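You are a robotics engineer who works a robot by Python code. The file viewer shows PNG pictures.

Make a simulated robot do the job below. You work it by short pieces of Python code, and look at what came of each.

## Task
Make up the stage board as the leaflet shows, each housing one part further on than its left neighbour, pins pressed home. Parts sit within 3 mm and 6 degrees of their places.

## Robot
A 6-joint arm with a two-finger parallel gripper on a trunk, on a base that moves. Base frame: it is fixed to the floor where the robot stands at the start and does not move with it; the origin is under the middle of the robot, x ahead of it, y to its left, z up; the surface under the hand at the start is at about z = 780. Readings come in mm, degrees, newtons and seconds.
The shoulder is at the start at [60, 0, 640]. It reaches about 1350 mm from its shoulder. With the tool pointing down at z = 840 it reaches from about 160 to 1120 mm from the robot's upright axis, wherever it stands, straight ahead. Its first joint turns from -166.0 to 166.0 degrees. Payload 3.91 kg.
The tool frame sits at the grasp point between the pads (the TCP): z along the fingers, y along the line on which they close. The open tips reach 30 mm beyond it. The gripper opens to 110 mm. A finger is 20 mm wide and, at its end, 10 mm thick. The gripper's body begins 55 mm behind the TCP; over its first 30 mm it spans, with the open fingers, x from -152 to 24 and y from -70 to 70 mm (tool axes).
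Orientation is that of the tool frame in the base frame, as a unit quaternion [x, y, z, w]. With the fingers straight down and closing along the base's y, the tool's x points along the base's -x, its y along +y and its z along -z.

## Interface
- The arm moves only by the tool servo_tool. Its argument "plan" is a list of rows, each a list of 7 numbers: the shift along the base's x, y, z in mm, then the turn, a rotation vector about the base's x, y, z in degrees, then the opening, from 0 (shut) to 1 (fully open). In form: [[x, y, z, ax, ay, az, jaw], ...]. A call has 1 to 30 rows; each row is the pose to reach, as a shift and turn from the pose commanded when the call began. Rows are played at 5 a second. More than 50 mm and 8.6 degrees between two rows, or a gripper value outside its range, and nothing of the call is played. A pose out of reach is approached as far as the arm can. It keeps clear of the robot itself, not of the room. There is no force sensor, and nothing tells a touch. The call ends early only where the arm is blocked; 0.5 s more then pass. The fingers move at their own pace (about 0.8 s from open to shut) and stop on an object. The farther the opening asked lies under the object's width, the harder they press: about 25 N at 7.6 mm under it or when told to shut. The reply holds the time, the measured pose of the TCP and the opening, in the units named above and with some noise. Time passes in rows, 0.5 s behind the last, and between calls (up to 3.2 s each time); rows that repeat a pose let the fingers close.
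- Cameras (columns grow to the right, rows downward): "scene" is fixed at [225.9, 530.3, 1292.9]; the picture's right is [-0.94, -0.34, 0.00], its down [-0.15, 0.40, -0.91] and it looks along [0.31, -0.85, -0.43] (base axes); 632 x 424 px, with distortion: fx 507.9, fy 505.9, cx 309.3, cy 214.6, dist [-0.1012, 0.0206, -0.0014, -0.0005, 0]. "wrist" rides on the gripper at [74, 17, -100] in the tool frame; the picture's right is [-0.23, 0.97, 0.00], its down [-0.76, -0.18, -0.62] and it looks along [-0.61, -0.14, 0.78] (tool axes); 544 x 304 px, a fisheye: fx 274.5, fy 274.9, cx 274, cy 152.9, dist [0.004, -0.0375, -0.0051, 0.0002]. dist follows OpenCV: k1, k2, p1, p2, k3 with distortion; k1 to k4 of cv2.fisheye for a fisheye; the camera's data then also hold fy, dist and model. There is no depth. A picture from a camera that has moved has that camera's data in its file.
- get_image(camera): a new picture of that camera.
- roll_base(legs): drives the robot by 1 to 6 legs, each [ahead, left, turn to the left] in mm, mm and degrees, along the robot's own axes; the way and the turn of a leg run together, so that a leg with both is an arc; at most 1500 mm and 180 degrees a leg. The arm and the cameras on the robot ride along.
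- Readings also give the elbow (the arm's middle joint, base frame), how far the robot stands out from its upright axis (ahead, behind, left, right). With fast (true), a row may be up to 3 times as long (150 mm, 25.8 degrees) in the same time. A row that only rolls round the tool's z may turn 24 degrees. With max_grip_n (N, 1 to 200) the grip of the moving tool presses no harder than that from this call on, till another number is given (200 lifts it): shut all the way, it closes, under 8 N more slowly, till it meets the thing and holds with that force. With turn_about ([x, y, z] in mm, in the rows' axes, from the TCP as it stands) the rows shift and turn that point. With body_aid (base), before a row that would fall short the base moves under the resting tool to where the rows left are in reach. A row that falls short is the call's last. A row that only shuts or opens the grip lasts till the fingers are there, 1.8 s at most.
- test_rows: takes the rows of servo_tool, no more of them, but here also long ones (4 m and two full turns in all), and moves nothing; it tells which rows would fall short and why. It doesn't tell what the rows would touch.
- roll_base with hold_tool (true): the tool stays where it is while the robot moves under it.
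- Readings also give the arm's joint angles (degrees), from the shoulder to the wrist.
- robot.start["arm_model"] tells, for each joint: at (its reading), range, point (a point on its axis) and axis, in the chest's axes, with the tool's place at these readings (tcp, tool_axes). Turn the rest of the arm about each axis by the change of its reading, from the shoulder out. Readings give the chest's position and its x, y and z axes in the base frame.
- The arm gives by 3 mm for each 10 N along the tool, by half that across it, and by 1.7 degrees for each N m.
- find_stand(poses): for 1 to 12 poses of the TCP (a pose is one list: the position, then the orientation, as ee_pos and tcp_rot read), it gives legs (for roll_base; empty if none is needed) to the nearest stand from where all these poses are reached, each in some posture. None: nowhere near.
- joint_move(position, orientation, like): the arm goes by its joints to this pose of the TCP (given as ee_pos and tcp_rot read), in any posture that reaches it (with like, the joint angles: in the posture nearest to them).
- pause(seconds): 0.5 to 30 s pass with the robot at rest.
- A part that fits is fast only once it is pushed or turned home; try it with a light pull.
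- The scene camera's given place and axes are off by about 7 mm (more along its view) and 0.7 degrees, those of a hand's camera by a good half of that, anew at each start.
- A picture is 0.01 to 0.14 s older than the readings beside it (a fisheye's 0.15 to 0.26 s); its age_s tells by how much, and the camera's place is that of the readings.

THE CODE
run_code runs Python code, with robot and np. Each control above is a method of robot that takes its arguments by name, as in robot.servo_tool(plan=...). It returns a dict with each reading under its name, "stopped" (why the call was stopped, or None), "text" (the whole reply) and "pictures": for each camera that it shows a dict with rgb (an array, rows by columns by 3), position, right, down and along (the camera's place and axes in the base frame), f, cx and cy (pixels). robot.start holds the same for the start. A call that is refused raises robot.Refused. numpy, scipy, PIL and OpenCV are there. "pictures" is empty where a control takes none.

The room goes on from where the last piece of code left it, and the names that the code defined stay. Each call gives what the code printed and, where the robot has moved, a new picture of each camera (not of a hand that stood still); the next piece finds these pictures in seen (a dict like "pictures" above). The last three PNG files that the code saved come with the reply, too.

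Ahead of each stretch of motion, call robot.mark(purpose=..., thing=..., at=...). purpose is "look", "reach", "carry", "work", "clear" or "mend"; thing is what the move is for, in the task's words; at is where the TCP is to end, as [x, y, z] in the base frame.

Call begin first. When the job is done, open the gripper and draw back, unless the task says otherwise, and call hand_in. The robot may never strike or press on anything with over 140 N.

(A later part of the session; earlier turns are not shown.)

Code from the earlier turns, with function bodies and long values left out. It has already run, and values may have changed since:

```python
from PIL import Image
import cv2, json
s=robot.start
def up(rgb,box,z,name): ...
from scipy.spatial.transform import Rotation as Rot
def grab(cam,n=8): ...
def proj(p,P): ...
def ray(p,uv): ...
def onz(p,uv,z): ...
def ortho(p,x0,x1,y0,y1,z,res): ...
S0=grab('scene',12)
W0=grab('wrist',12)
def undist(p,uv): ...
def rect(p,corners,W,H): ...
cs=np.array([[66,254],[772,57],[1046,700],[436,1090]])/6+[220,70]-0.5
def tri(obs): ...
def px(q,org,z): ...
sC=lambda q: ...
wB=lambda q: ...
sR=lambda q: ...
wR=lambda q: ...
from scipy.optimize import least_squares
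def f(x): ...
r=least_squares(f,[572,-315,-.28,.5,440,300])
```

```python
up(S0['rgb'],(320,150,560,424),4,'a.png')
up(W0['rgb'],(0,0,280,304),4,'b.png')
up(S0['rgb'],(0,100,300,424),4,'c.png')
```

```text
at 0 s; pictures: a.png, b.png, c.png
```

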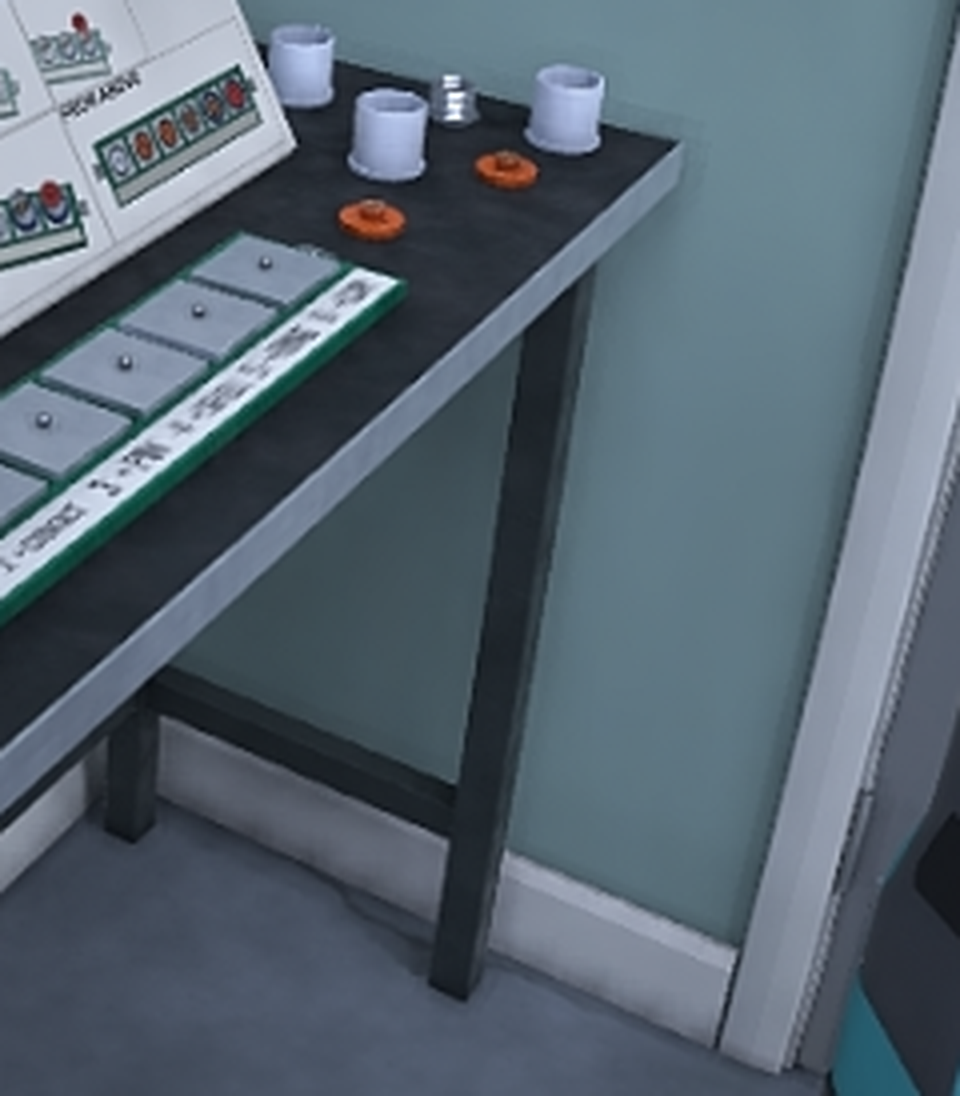

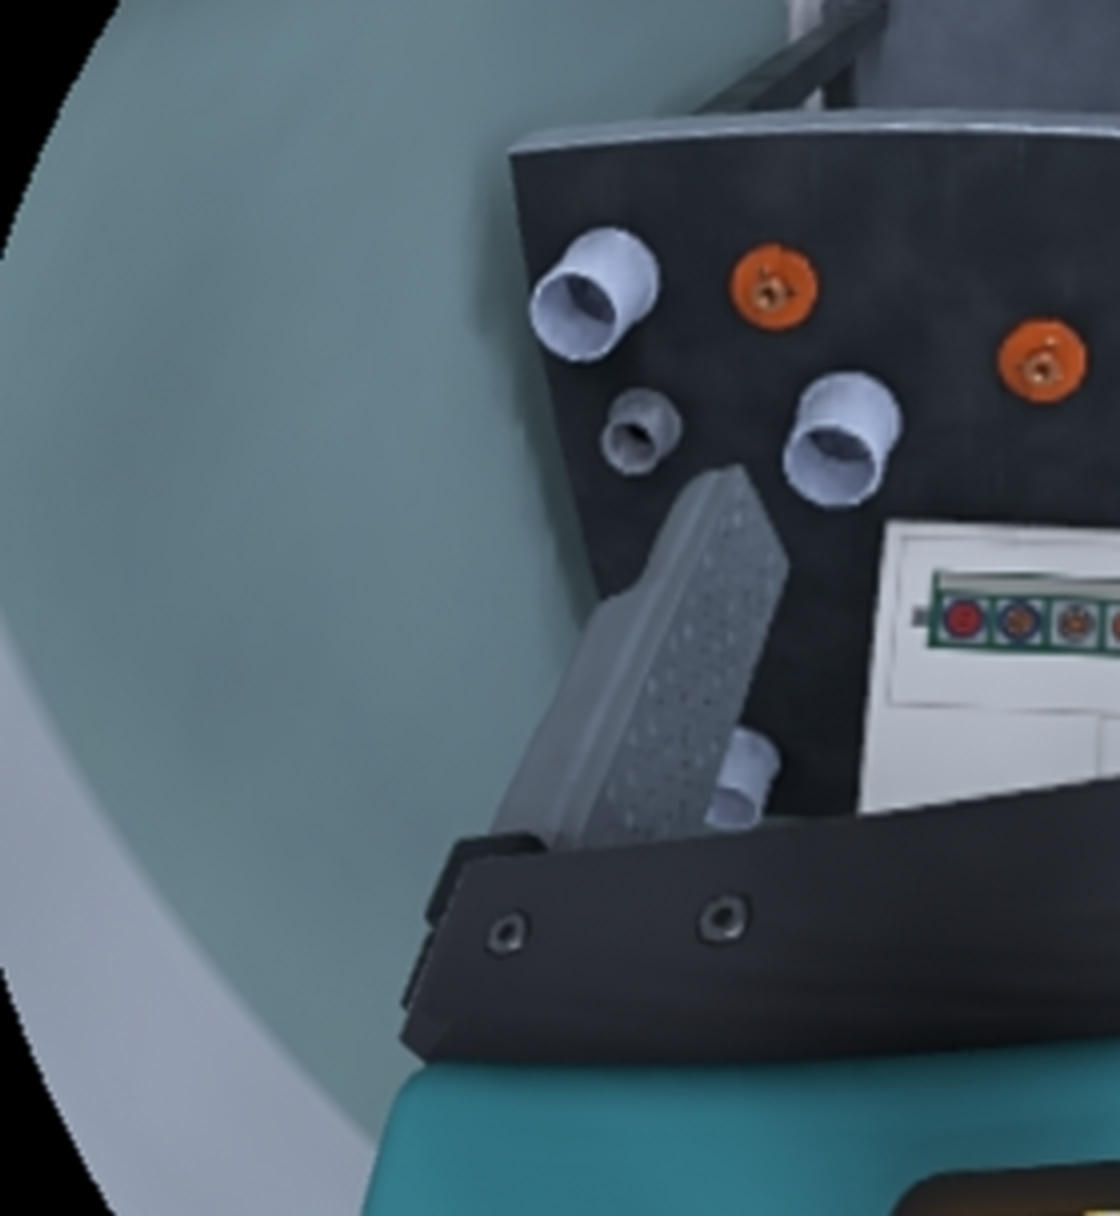

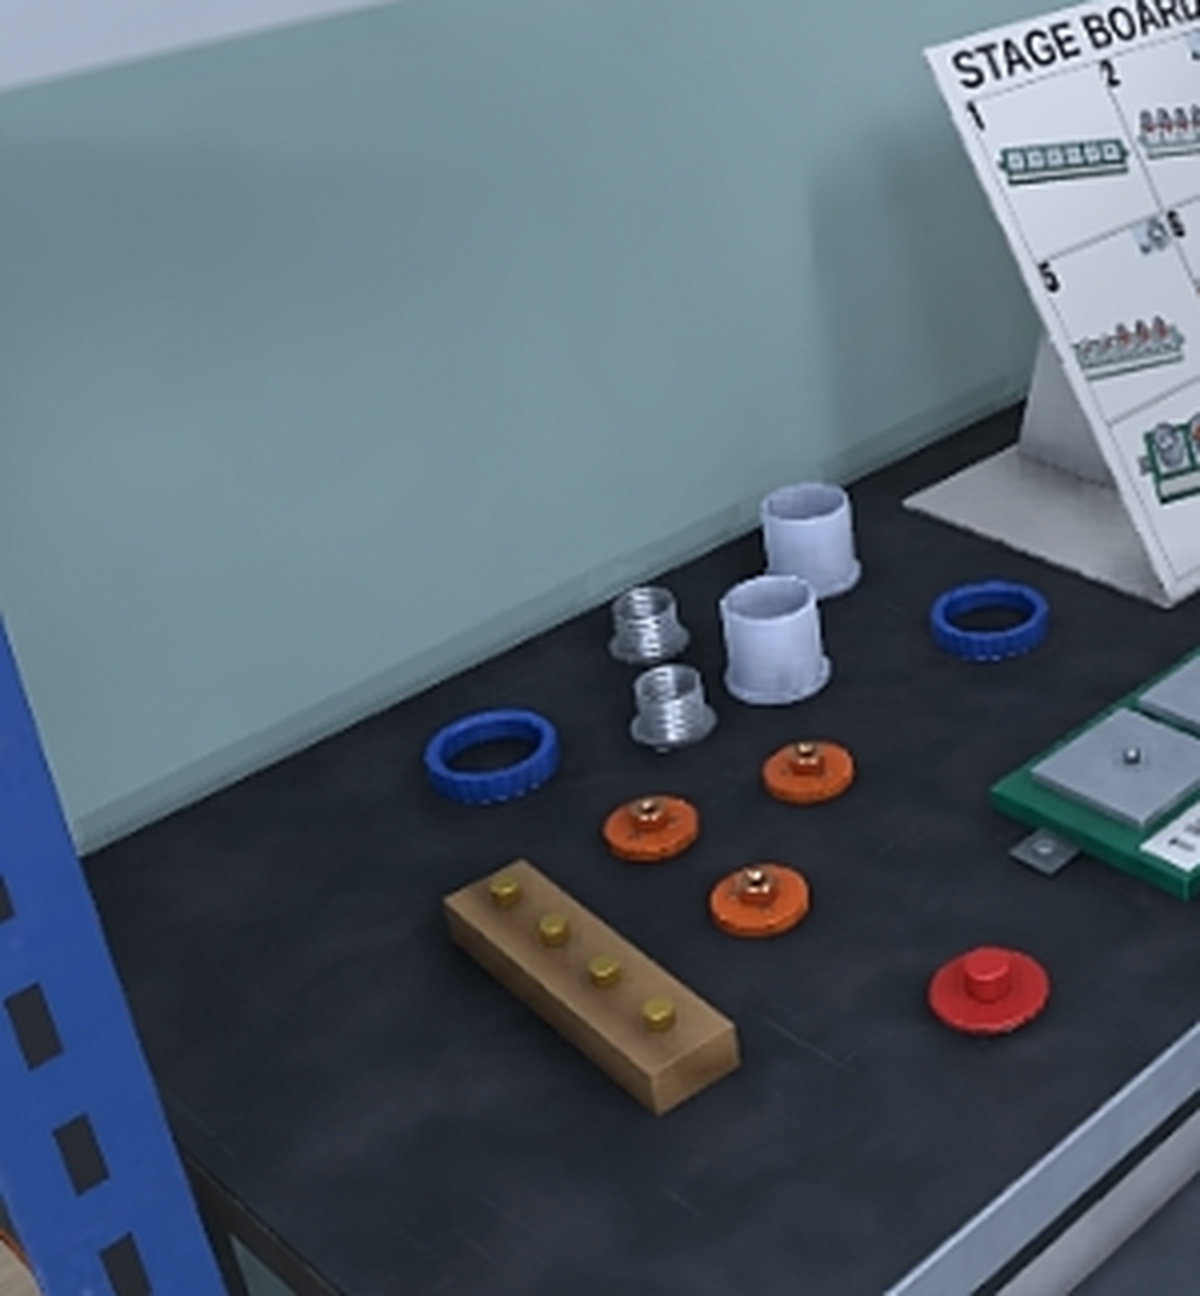

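```python
for i in range(4):
    p=robot.get_image(camera='wrist')['pictures']['wrist'];print(p['position'],p['right']*100,p['along']*100,p['age_s'])
R0=Rot.from_quat(s['tcp_rot']).as_matrix()
p=s['pictures']['wrist']
print(R0.T@(p['position']-s['ee_pos']),(R0.T@np.stack([p['right'],p['down'],p['along']],1)).T*100)
def adj(p,x):
    q=dict(p);R=Rot.from_rotvec(np.radians(x[3:6])).as_matrix()
    q['position']=p['position']+x[:3]
    for k in('right','down','along'):q[k]=R@p[k]
    return q
pairs=[(sC(a),wB(b)) for a,b in [((336,658),(1166,408)),((512,535),(1036,389)),((941,229),(499,323)),((1059,146),(278,306)),((352,775),(1240,349)),((160,686),(1184,482)),((328,574),(1084,465)),((1020,96),(166,384)),((1195,146),(189,201)),((435,860),(1276,267)),((1293,177),(165,93))]]
grp=[0,0,0,0,1,1,1,1,1,2,2]
pairs+=[(sR(a),wR(b)) for a,b in [((927,203),(188,314)),((615,247),(708,610)),((583,430),(1122,418)),((818,344),(577,270)),((449,325),(812,722))]];grp+=[3,3,4,4,5]
pairs+=[(sR((1118,316)),px((511,154),(0,0),4))];grp+=[5]
sL=lambda q:px(q,(0,100),4)
pairs+=[(sL(a),wB(b)) for a,b in [((807,749),(1160,650)),((648,806),(1238,686)),((755,876),(1309,563))]];grp+=[4,4,4]
def f(x):
    Sx=adj(S0,x[:6]);Wx=adj(W0,x[6:12]);zs=x[12:18];xy=x[18:].reshape(-1,2)
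    P=np.c_[xy,zs[grp]];f.P=P
    r=[(proj(Sx,P)-np.array([a for a,b in pairs])).ravel()/0.5,(proj(Wx,P)-np.array([b for a,b in pairs])).ravel()/0.5,x[:3]/5,x[3:6]/.5,x[6:9]/2.5,x[9:12]/.3,[(zs[5]-781)/2]]
    return np.concatenate(r)
x0=np.r_[np.zeros(12),800,797,793,830,797,780,np.array([tri([(S0,a),(W0,b)])[0][:2] for a,b in pairs]).ravel()]
r=least_squares(f,x0,loss='soft_l1');print(r.x[:18]);f(r.x);print(f.P);print(r.fun)
Sc=adj(S0,r.x[:6]);Wc=adj(W0,r.x[6:12])
```

```text
[ 177.7 -520.7 1227.7] [22.84 97.35  0.08] [ 60.6  -14.16 -78.27] 0.192
[ 177.7 -520.7 1227.7] [22.84 97.35  0.08] [ 60.6  -14.16 -78.27] 0.192
[ 177.7 -520.7 1227.7] [22.84 97.35  0.08] [ 60.6  -14.16 -78.27] 0.192
[ 177.7 -520.7 1227.7] [22.84 97.35  0.08] [ 60.6  -14.16 -78.27] 0.192
[  73.     19.   -100.62] [[-22.84  97.35   0.07]
 [-76.08 -17.8  -62.42]
 [-60.76 -14.32  78.12]]
[  2.08  -1.71  -3.94   0.62   0.41   0.54  -0.49   0.41   2.49   0.13  -0.48  -0.   795.45 793.08 787.93 821.78 790.05 780.33]
[[ 524.48 -134.17  795.45]
 [ 504.63 -202.86  795.45]
 [ 443.65 -411.09  795.45]
 [ 423.41 -479.67  795.45]
 [ 503.84  -94.92  793.08]
 [ 562.2  -112.48  793.08]
 [ 543.48 -171.76  793.08]
 [ 444.76 -517.4   793.08]
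 [ 384.18 -500.51  793.08]
 [ 474.99  -76.74  787.93]
 [ 351.8  -501.14  787.93]
 [ 287.93 -774.79  821.78]
 [ 390.37 -687.49  821.78]
 [ 382.61 -592.09  790.05]
 [ 315.94 -698.78  790.05]
 [ 449.4  -690.55  780.33]
 [ 212.89 -796.39  780.33]
 [ 662.02  -95.46  790.05]
 [ 701.27  -32.95  790.05]
 [ 633.17   -8.58  790.05]]
[-0.06  0.14 -0.22 -0.23  0.62 -0.02  0.08  0.27 -0.35 -0.6  -0.48 -1.14 -0.63 -0.09  0.24  0.14 -0.48  0.03  0.44  0.56 -0.06 -0.4  -0.15  0.38  0.42 -0.11
  0.05  0.15 -0.2   0.24  0.16  0.36 -0.2  -0.7   0.18 -0.26  0.26  0.4   0.31  0.61 -0.21 -0.09 -0.   -0.37  0.23  0.59 -0.05  0.12  0.23 -0.85  0.24 -1.98
 -0.52 -1.82  0.04  0.23 -0.14 -0.37 -0.2   1.19  0.09 -0.11 -0.12 -0.03  0.14  0.26 -0.02  0.07 -0.11 -0.09 -0.03  0.21  0.06 -0.25  0.7   0.4   0.08  0.96
 -0.18  1.14  0.42 -0.34 -0.79  1.25  0.82  1.07 -0.2   0.16  1.    0.44 -1.59 -0.   -0.33]
at 0 s; pictures: none, as the robot has not moved
```

```python
TH=np.radians(-16.3);U=np.array([np.sin(TH),-np.cos(TH),0]);V=np.array([np.cos(TH),np.sin(TH),0]);Z=np.array([0,0,1.]);TM=np.stack([U,V,Z])
def uvz(P): return np.array(P)@TM.T
def xyz(q): return np.array(q,float)@TM
print('pegs',uvz(f.P[:4]))
print('leaf corner/table corner',uvz(f.P[15:17]))
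print('contacts',uvz(f.P[[13,14,17,18,19]]))
print('H A,B',uvz(f.P[11:13]))
print('H C',uvz(onz(Sc,sR((459,130)),822)),'H D',uvz(onz(Wc,px((733,808),(0,0),4),822)))
print('H E,F',uvz(onz(Sc,[sL((769,597)),sL((805,500))],822)))
print('springs',uvz(onz(Sc,[sL((668,682)),sL((643,603))],806)),uvz(onz(Wc,wR((300,578)),806)))
print('rings',uvz(onz(Sc,[sL((490,745)),sL((989,610))],790)))
print('cap',uvz(onz(Sc,[sL((989,990))],784)))
print('pins',uvz(onz(Sc,[sL((505,888)),sL((553,925)),sL((604,966)),sL((658,1010))],806)))
print('back edge',uvz(onz(Sc,[sL((85,856)),sL((610,607)),sL((1020,402))],780)))
print('leaf base',uvz(onz(Sc,[sL((904,503)),sL((1168,606)),sL((1020,447))],780)))
sA=lambda q:px(q,(320,150),4)
print('skirting right',uvz(onz(Sc,[sA((718,1048)),sA((490,950)),sA((160,797))],0)),'back',uvz(onz(Sc,[sA((0,892)),sA((100,808))],0)))
print('legs',uvz(onz(Sc,[sA((465,1002)),sA((135,842))],0)))
print('door frame',uvz(onz(Sc,[sA((780,1074))],0)))
def f2(x):
    o=np.array([x[0],x[1],780]);u=np.array([np.sin(x[2]),-np.cos(x[2]),0]);v=np.array([np.cos(x[2]),np.sin(x[2]),0]);w=v*np.sin(x[3])+np.array([0,0,np.cos(x[3])])
    P=np.array([o+w*x[5],o+w*x[5]+u*x[4],o+u*x[4],o]);f2.P=P
    return (proj(Sc,P)-cs).ravel()
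r2=least_squares(f2,[572,-315,-.28,.5,440,300]);print(r2.x,np.degrees(r2.x[2:4]),r2.fun);print(uvz(f2.P))
# room corner
d=ray(Sc,[[361,20],[361,80]]);print(uvz(Sc['position']),uvz(d))
# gripper outline in plane y=TCP y
def ony(p,uv,y):
    D=ray(p,uv);t=(y-p['position'][1])/D[:,1];return p['position']+D*t[:,None]
g=lambda q:px(q,(390,0),7)
print('device',(ony(Sc,[g((140,213)),g((272,270)),g((245,5)),g((345,30))],-539.5)-s['ee_pos'])@R0)
print('cam',(ony(Sc,[g((1125,75)),g((1060,135)),g((1055,8)),g((990,65))],-522)-s['ee_pos'])@R0)
print('finger',(ony(Sc,[g((622,627)),g((697,629)),g((636,523)),g((708,525)),g((648,348)),g((735,350)),g((615,292)),g((790,302))],-539.5+65)-s['ee_pos'])@R0)
print('flange',(ony(Sc,[g((612,70)),g((855,75)),g((545,255))],-539.5)-s['ee_pos'])@R0)
```

```text
pegs [[-18.43 541.06 795.45]
 [ 53.08 541.28 795.45]
 [270.05 541.2  795.45]
 [341.56 541.02 795.45]]
leaf corner/table corner [[536.66 625.15 780.33]
 [704.63 427.85 780.33]]
contacts [[ 460.91  533.42  790.05]
 [ 582.02  499.37  790.05]
 [ -94.18  662.21  790.05]
 [-165.2   682.33  790.05]
 [-169.48  610.12  790.05]]
H A,B [[662.83 493.82 821.78]
 [550.29 567.63 821.78]]
H C [[626.96 673.15 822.  ]] H D [[636.34 803.08 822.  ]]
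H E,F [[-50.09 732.35 822.  ]
 [ 28.02 793.77 822.  ]]
springs [[-111.73  732.41  806.  ]
 [ -73.27  798.68  806.  ]] [[654.61 569.82 806.  ]]
rings [[-179.15  775.19  790.  ]
 [  42.77  682.23  790.  ]]
cap [[-157.13  495.62  784.  ]]
pins [[-246.94  663.69  806.  ]
 [-249.09  630.47  806.  ]
 [-251.91  596.26  806.  ]
 [-255.    561.8   806.  ]]
back edge [[-329.26  853.36  780.  ]
 [ -59.33  847.89  780.  ]
 [ 252.01  853.58  780.  ]]
leaf base [[112.71 812.54 780.  ]
 [112.28 626.09 780.  ]
 [204.65 810.28 780.  ]]
skirting right [[740.73 271.2    0.  ]
 [734.91 472.34   0.  ]
 [735.71 809.24   0.  ]] back [[541.93 855.63   0.  ]
 [688.84 846.19   0.  ]]
legs [[666.52 464.34   0.  ]
 [669.02 794.6    0.  ]]
door frame [[742.66 219.74   0.  ]]
[ 568.1  -284.44   -0.28    0.53  422.78  300.39] [-16.25  30.12] [-0.22  0.09  0.24 -0.09 -0.22  0.14  0.21 -0.13]
[[ 113.42  775.83 1039.84]
 [ 536.2   776.2  1039.84]
 [ 536.33  625.47  780.  ]
 [ 113.56  625.1   780.  ]]
[-571.33   70.46 1288.96] [[ 0.85  0.52 -0.08]
 [ 0.84  0.51 -0.19]]
device [[-163.27    0.12  -59.42]
 [-124.25    0.09  -45.59]
 [-137.89    0.23 -117.12]
 [-109.64    0.22 -111.49]]
cam [[  94.54   17.72 -110.4 ]
 [  80.87   17.69  -94.57]
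 [  74.74   17.75 -125.95]
 [  60.79   17.72 -111.03]]
finger [[-12.91  64.93  35.01]
 [  6.65  64.93  33.77]
 [-12.78  64.99   7.05]
 [  5.8   64.99   6.04]
 [-15.39  65.08 -38.52]
 [  6.65  65.08 -39.54]
 [-25.51  65.1  -52.21]
 [ 18.75  65.11 -52.56]]
flange [[ -36.4     0.21 -104.03]
 [  27.32    0.21 -105.86]
 [ -48.8     0.11  -54.05]]
at 0 s; pictures: none, as the robot has not moved
```

```python
from scipy.ndimage import gaussian_filter1d
def Rtool(phi,lean=0):
    # phi: direction (table frame, from +u toward +v) in which the side device points; lean: top of the tool leans toward the device side
    ph=np.radians(phi);d=np.cos(ph)*U+np.sin(ph)*V;y=np.cross(Z,d)
    R=np.stack([-d,y,-Z],1)
    return Rot.from_rotvec(y*np.radians(lean)).as_matrix()@R
def box(x0,x1,y0,y1,z0,z1,st=8):
    g=[np.linspace(a,b,max(2,int(abs(b-a)/st)+1)) for a,b in((x0,x1),(y0,y1),(z0,z1))]
    P=np.stack(np.meshgrid(*g,indexing='ij'),-1).reshape(-1,3)
    m=(P[:,0]==x0)|(P[:,0]==x1)|(P[:,1]==y0)|(P[:,1]==y1)|(P[:,2]==z0)|(P[:,2]==z1);return P[m]
def cyl(r,z0,z1):
    a=np.linspace(0,2*np.pi,24,endpoint=False);return np.array([[r*np.cos(t),r*np.sin(t),z] for t in a for z in np.arange(z0,z1+1,15)])
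BODY={'body':box(-24,24,-70,70,-100,-55),'side':box(-48,-24,-30,30,-92,-55),'dev':box(-160,-105,-40,40,-125,-48),'cam':box(58,98,-2,38,-128,-92),'wrist':cyl(55,-260,-125)}
def fingers(w):
    P=np.vstack([box(-10,10,w/2,w/2+10,5,30,4),box(-10,10,w/2,w/2+16,-55,5,6)]);return np.vstack([P,P*[1,-1,1]])
WALL_U,WALL_V=748,864
OBJ={'A':(663,494,24,822),'B':(550,568,24,822),'C':(627,673,24,822),'D':(636,803,24,822),'E':(-50,732,24,822),'F':(28,794,24,822),
 'c1':(461,533,20,794),'c2':(582,499,20,794),'c3':(-94,662,20,794),'c4':(-165,682,20,794),'c5':(-169,610,20,794),
 's1':(655,570,18,808),'s2':(-112,732,18,808),'s3':(-73,799,18,808),'r1':(43,682,30,792),'r2':(-179,775,30,792),'cap':(-157,496,23,796)}
def envd(Q,skip=()):
    d={'rwall':WALL_U-Q[:,0],'bwall':WALL_V-Q[:,1],'table':Q[:,2]-780}
    w=np.array([0,np.sin(np.radians(30.1)),np.cos(np.radians(30.1))]);n=np.array([0,w[2],-w[1]]);q=Q-[113,625,780]
    a=q[:,0];b=q@w;c=q@n
    d['leaf']=np.sqrt(np.maximum(0,np.maximum(-a,a-423))**2+np.maximum(0,np.maximum(-b,b-301))**2+np.maximum(0,np.maximum(-c,c-6))**2)
    def bx(lo,hi): return np.linalg.norm(np.maximum(0,np.maximum(np.array(lo)-Q,Q-np.array(hi))),axis=1)
    if 'board' not in skip:d['board']=bx([-62,475,780],[385,580,797])
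    if 'block' not in skip:d['block']=bx([-275,540,780],[-228,685,808])
    for k,(u,v,r,zt) in OBJ.items():
        if k in skip: continue
        d[k]=np.hypot(np.maximum(0,np.hypot(Q[:,0]-u,Q[:,1]-v)-r),np.maximum(0,Q[:,2]-zt))
    return {k:x.min() for k,x in d.items()}
def clearance(path,skip=(),held=None,n=5):
    best={}
    for i,q in enumerate(path):
        R=TM@Rtool(q[3],q[4]);parts=dict(BODY);parts['fing']=fingers(q[5])
        if held is not None: parts['held']=held
        for nm,P in parts.items():
            for k,dv in envd(P@R.T+q[:3],skip).items():
                if dv<best.get((nm,k),(1e9,))[0]:best[(nm,k)]=(round(float(dv),1),i)
    return sorted([(v,k) for k,v in best.items()])[:n]
def plan(q0,wps,vmax=42,acc=16,blend=25,vend=None):
    # q=(u,v,z,phi,lean,width). rounded corners, eased ends
    W=np.array([q0]+[list(w) for w in wps],float)
    def L(d): return np.maximum(np.linalg.norm(d[...,:3],axis=-1),np.hypot(d[...,3],d[...,4])*vmax/8.2)
    sl=np.maximum(L(np.diff(W,axis=0)),1e-3);S=np.r_[0,np.cumsum(sl)]
    ss=np.linspace(0,S[-1],max(int(S[-1]*2),20));D=np.stack([np.interp(ss,S,W[:,i]) for i in range(6)],1)
    if len(W)>2 and blend>0:
        sg=blend/2/(ss[1]-ss[0]);k=min(int(4*sg)+1,len(D)-1)
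        E=np.vstack([2*D[0]-D[k:0:-1],D,2*D[-1]-D[-2:-k-2:-1]]);D=gaussian_filter1d(E,sg,axis=0,mode='nearest')[k:-k];D[0]=W[0];D[-1]=W[-1]
    S2=np.r_[0,np.cumsum(np.maximum(L(np.diff(D,axis=0)),1e-6))];T=S2[-1]
    ae=acc if vend is None else vend
    vv=np.minimum(vmax,np.minimum(np.sqrt(2*acc*(S2+.5)),np.sqrt(2*ae*(T-S2+.3))))
    t=np.r_[0,np.cumsum(np.diff(S2)/(.5*(vv[1:]+vv[:-1])))];n=max(1,int(np.ceil(t[-1])))
    tt=np.linspace(0,t[-1],n+1)[1:]
    return np.stack([np.interp(tt,t,D[:,i]) for i in range(6)],1)
Q=np.r_[uvz(s['ee_pos']),106.3,0,110];CR=R0.copy();CP=np.array(s['ee_pos'],float)
LOG=[]
def rows_for(path):
    return [list(map(float,np.r_[xyz(q[:3])-CP,np.degrees(Rot.from_matrix(Rtool(q[3],q[4])@CR.T).as_rotvec()),np.clip(q[5]/110,0,1)])) for q in path]
def report(r):
    R=Rot.from_quat(r['tcp_rot']).as_matrix()
    print('t',r['time_s'],'stopped',r['stopped'],'tcp',uvz(r['ee_pos']),'err',uvz(r['ee_pos'])-Q[:3],'rot err',uvz(np.degrees(Rot.from_matrix(R@Rtool(Q[3],Q[4]).T).as_rotvec())),'w',r['width'],'q7',r['joint angles'][-1])
def play(path,**kw):
    global Q,CP,CR,last
    path=np.array(path,float)
    for i in range(0,len(path),30):
        ch=path[i:i+30];r=robot.servo_tool(plan=rows_for(ch),**kw);last=r
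        Q=ch[-1].copy();CP=xyz(Q[:3]);CR=Rtool(Q[3],Q[4]);LOG.append((Q.copy(),r));report(r)
        if r['stopped']: print(r['text']);raise RuntimeError('stopped')
    return r
def mark(p,t,q): robot.mark(purpose=p,thing=t,at=[float(round(a,1)) for a in xyz(q[:3])])
print(Q,np.degrees(Rot.from_matrix(Rtool(106.3)@R0.T).as_rotvec()))
H0=np.array([550,568,900,-90,0,70.])
pa=plan(Q,[H0]);print(len(pa),clearance(pa))
print(robot.test_rows(plan=rows_for(pa[:20]))['text'])
```

```text
[ 447.51  391.85 1126.9   106.3     0.    110.  ] [-0.11 -0.11 -0.  ]
27 [((49.3, 26), ('fing', 'B')), ((70.3, 17), ('dev', 'rwall')), ((71.9, 26), ('cam', 'leaf')), ((74.9, 26), ('fing', 's1')), ((81.9, 26), ('fing', 'c1'))]
every row is in reach
at 0 s; pictures: scene, wrist
```

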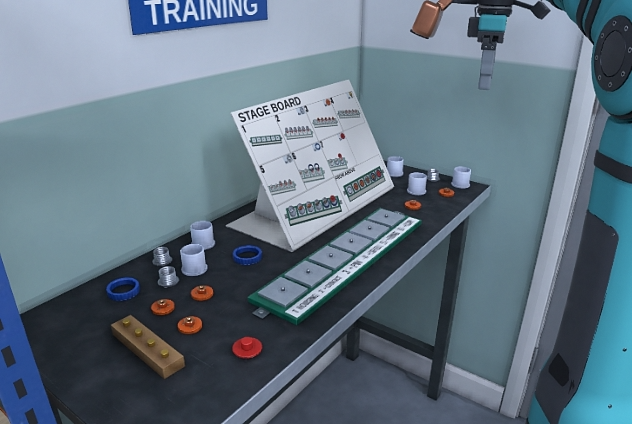

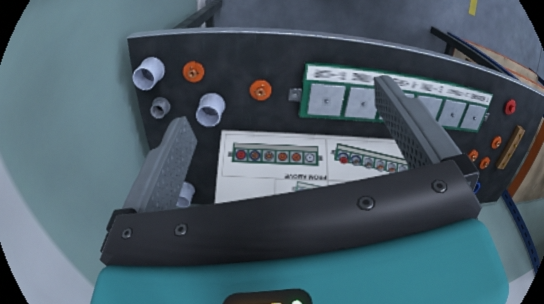

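```python
VIEWS={'W0':W0};SV={'S0':S0};W0['Q']=Q.copy();W0['rd']=s
def snap(name,n=6,scene=True):
    p=grab('wrist',n);p['Q']=Q.copy();p['rd']={k:v for k,v in last.items() if k!='pictures'};VIEWS[name]=p
    if scene:
        q=grab('scene',n);q['Q']=Q.copy();SV[name]=q
    R=Rot.from_quat(last['tcp_rot']).as_matrix()
    print(name,'cam in tool(read)',R.T@(p['position']-last['ee_pos']),'in tool(cmd)',CR.T@(p['position']-CP))
    return p
mark('reach','housing',H0)
pa=plan(Q,[[475,450,1030,50,0,100]]);print(clearance(pa,n=3));play(pa);snap('W1')
up(VIEWS['W1']['rgb'],(0,0,544,304),3,'a.png')
```

```text
[((139.5, 9), ('dev', 'rwall')), ((172.9, 9), ('dev', 'leaf')), ((203.9, 9), ('body', 'rwall'))]
t 3.5 stopped None tcp [ 473.79  449.13 1030.8 ] err [-1.21 -0.87  0.8 ] rot err [-0.02 -0.11  0.09] w 99.9 q7 -11.6
W1 cam in tool(read) [ 73.54  17.82 -99.7 ] in tool(cmd) [  75.11   18.24 -100.4 ]
at 4 s; pictures: scene, wrist, a.png
```

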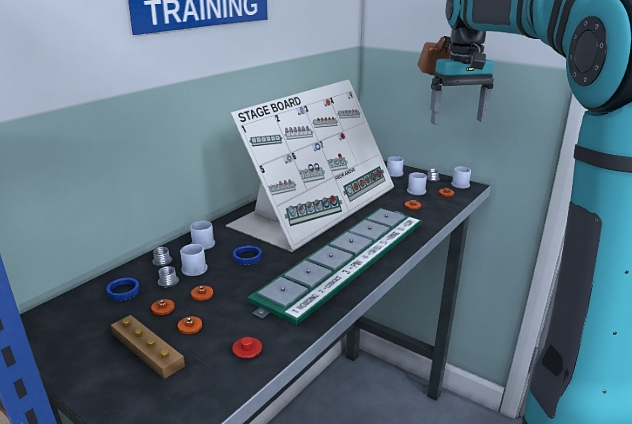

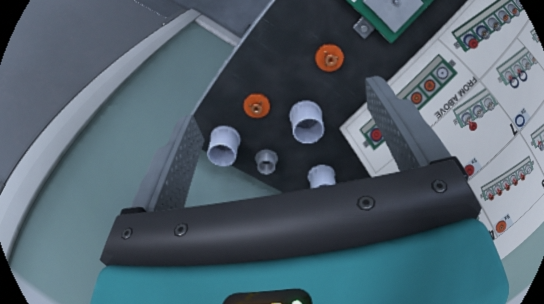

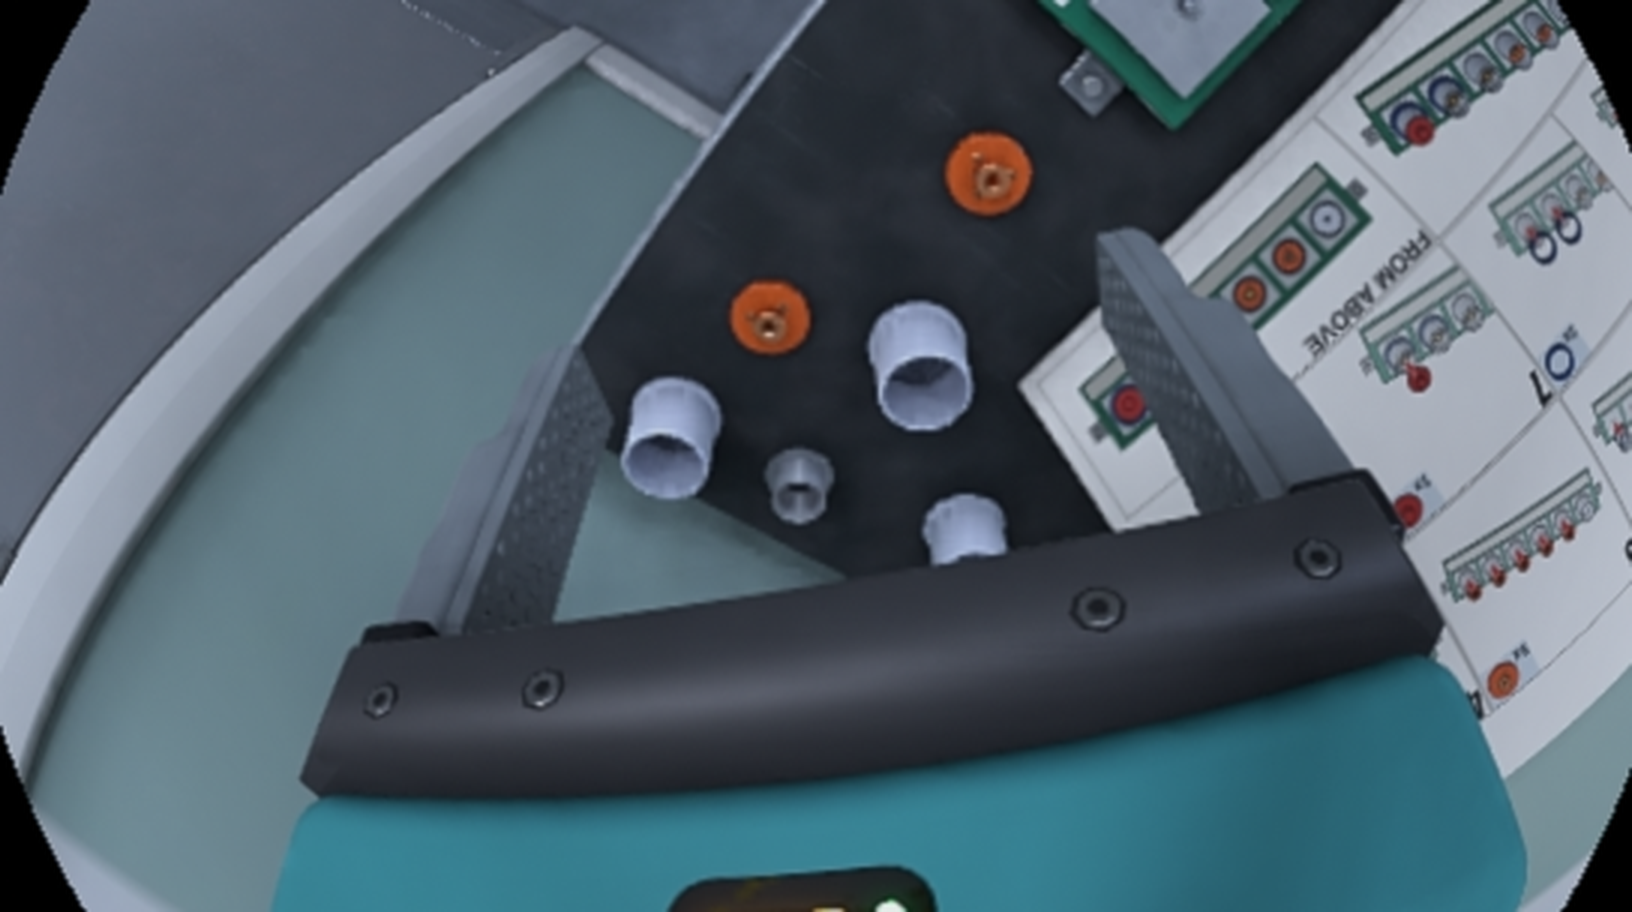

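```python
pa=plan(Q,[[505,520,950,-20,0,85]]);print(clearance(pa,n=3));play(pa);snap('W2')
up(VIEWS['W2']['rgb'],(0,0,544,304),3,'a.png')
up(SV['W2']['rgb'],(340,0,560,220),5,'b.png')
```

```text
[((79.0, 10), ('dev', 'rwall')), ((98.0, 10), ('fing', 'B')), ((115.4, 10), ('fing', 'leaf'))]
t 6.3 stopped None tcp [503.84 519.18 951.1 ] err [-1.16 -0.82  1.1 ] rot err [-0.16  0.01  0.05] w 84.9 q7 61.4
W2 cam in tool(read) [  75.13   17.24 -100.71] in tool(cmd) [  76.04   16.28 -101.7 ]
at 6 s; pictures: scene, wrist, a.png, b.png
```

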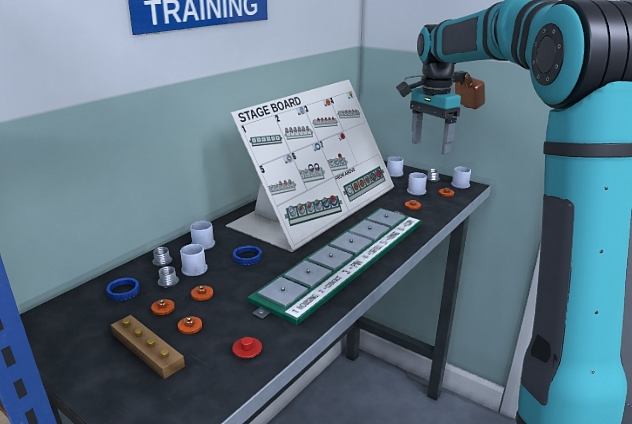

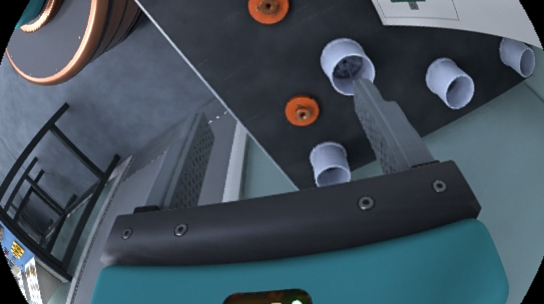

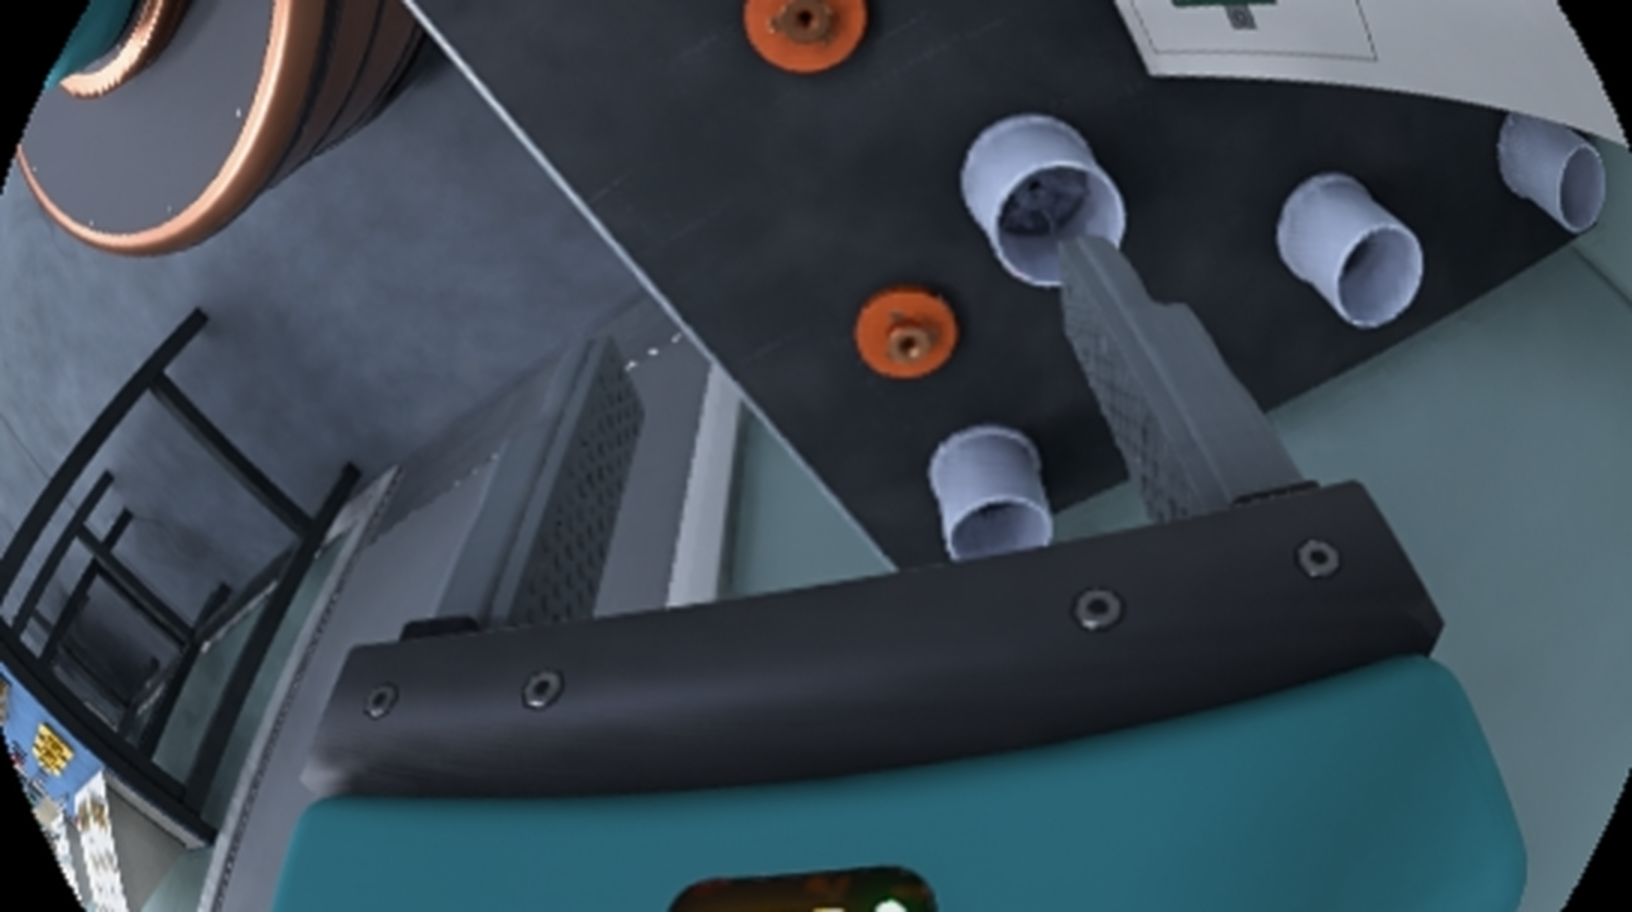

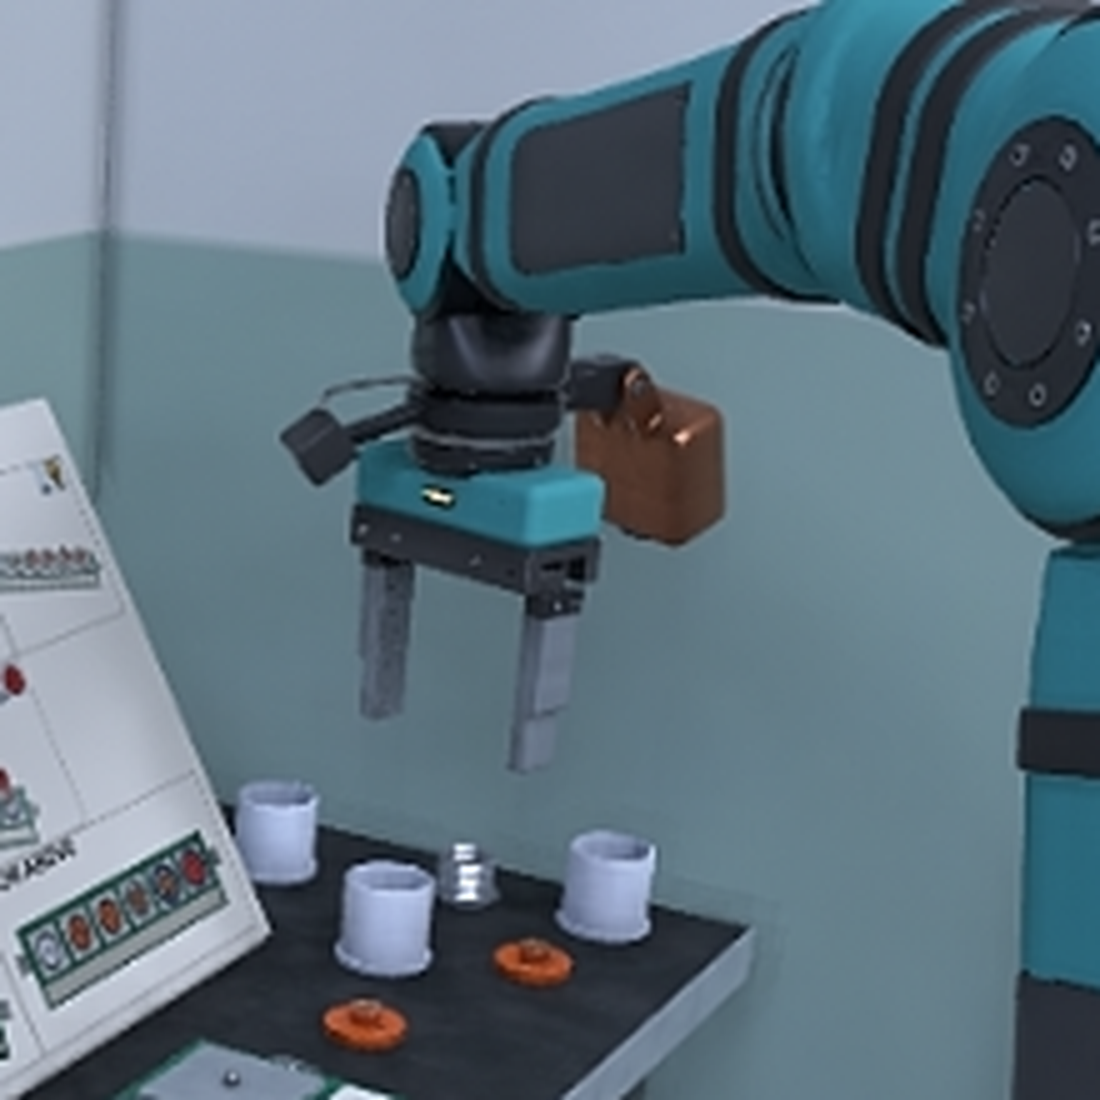

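```python
BODY['dev']=box(-160,-100,-50,50,-125,-48)
pa=plan(Q,[[550,568,895,-90,0,66]]);print(clearance(pa,n=3));play(pa);snap('W3')
up(VIEWS['W3']['rgb'],(0,0,544,304),3,'a.png')
up(VIEWS['W3']['rgb'],(190,20,370,160),8,'b.png')
up(SV['W3']['rgb'],(340,0,560,220),5,'c.png')
```

```text
[((43.9, 10), ('fing', 'B')), ((69.4, 10), ('cam', 'leaf')), ((72.0, 10), ('fing', 's1'))]
t 9.0 stopped None tcp [547.56 567.39 896.  ] err [-2.44 -0.61  1.  ] rot err [-0.34 -0.05  0.09] w 66.4 q7 132.2
W3 cam in tool(read) [  74.47   16.48 -100.53] in tool(cmd) [  74.48   13.84 -101.1 ]
at 9 s; pictures: scene, wrist, a.png, b.png, c.png
```

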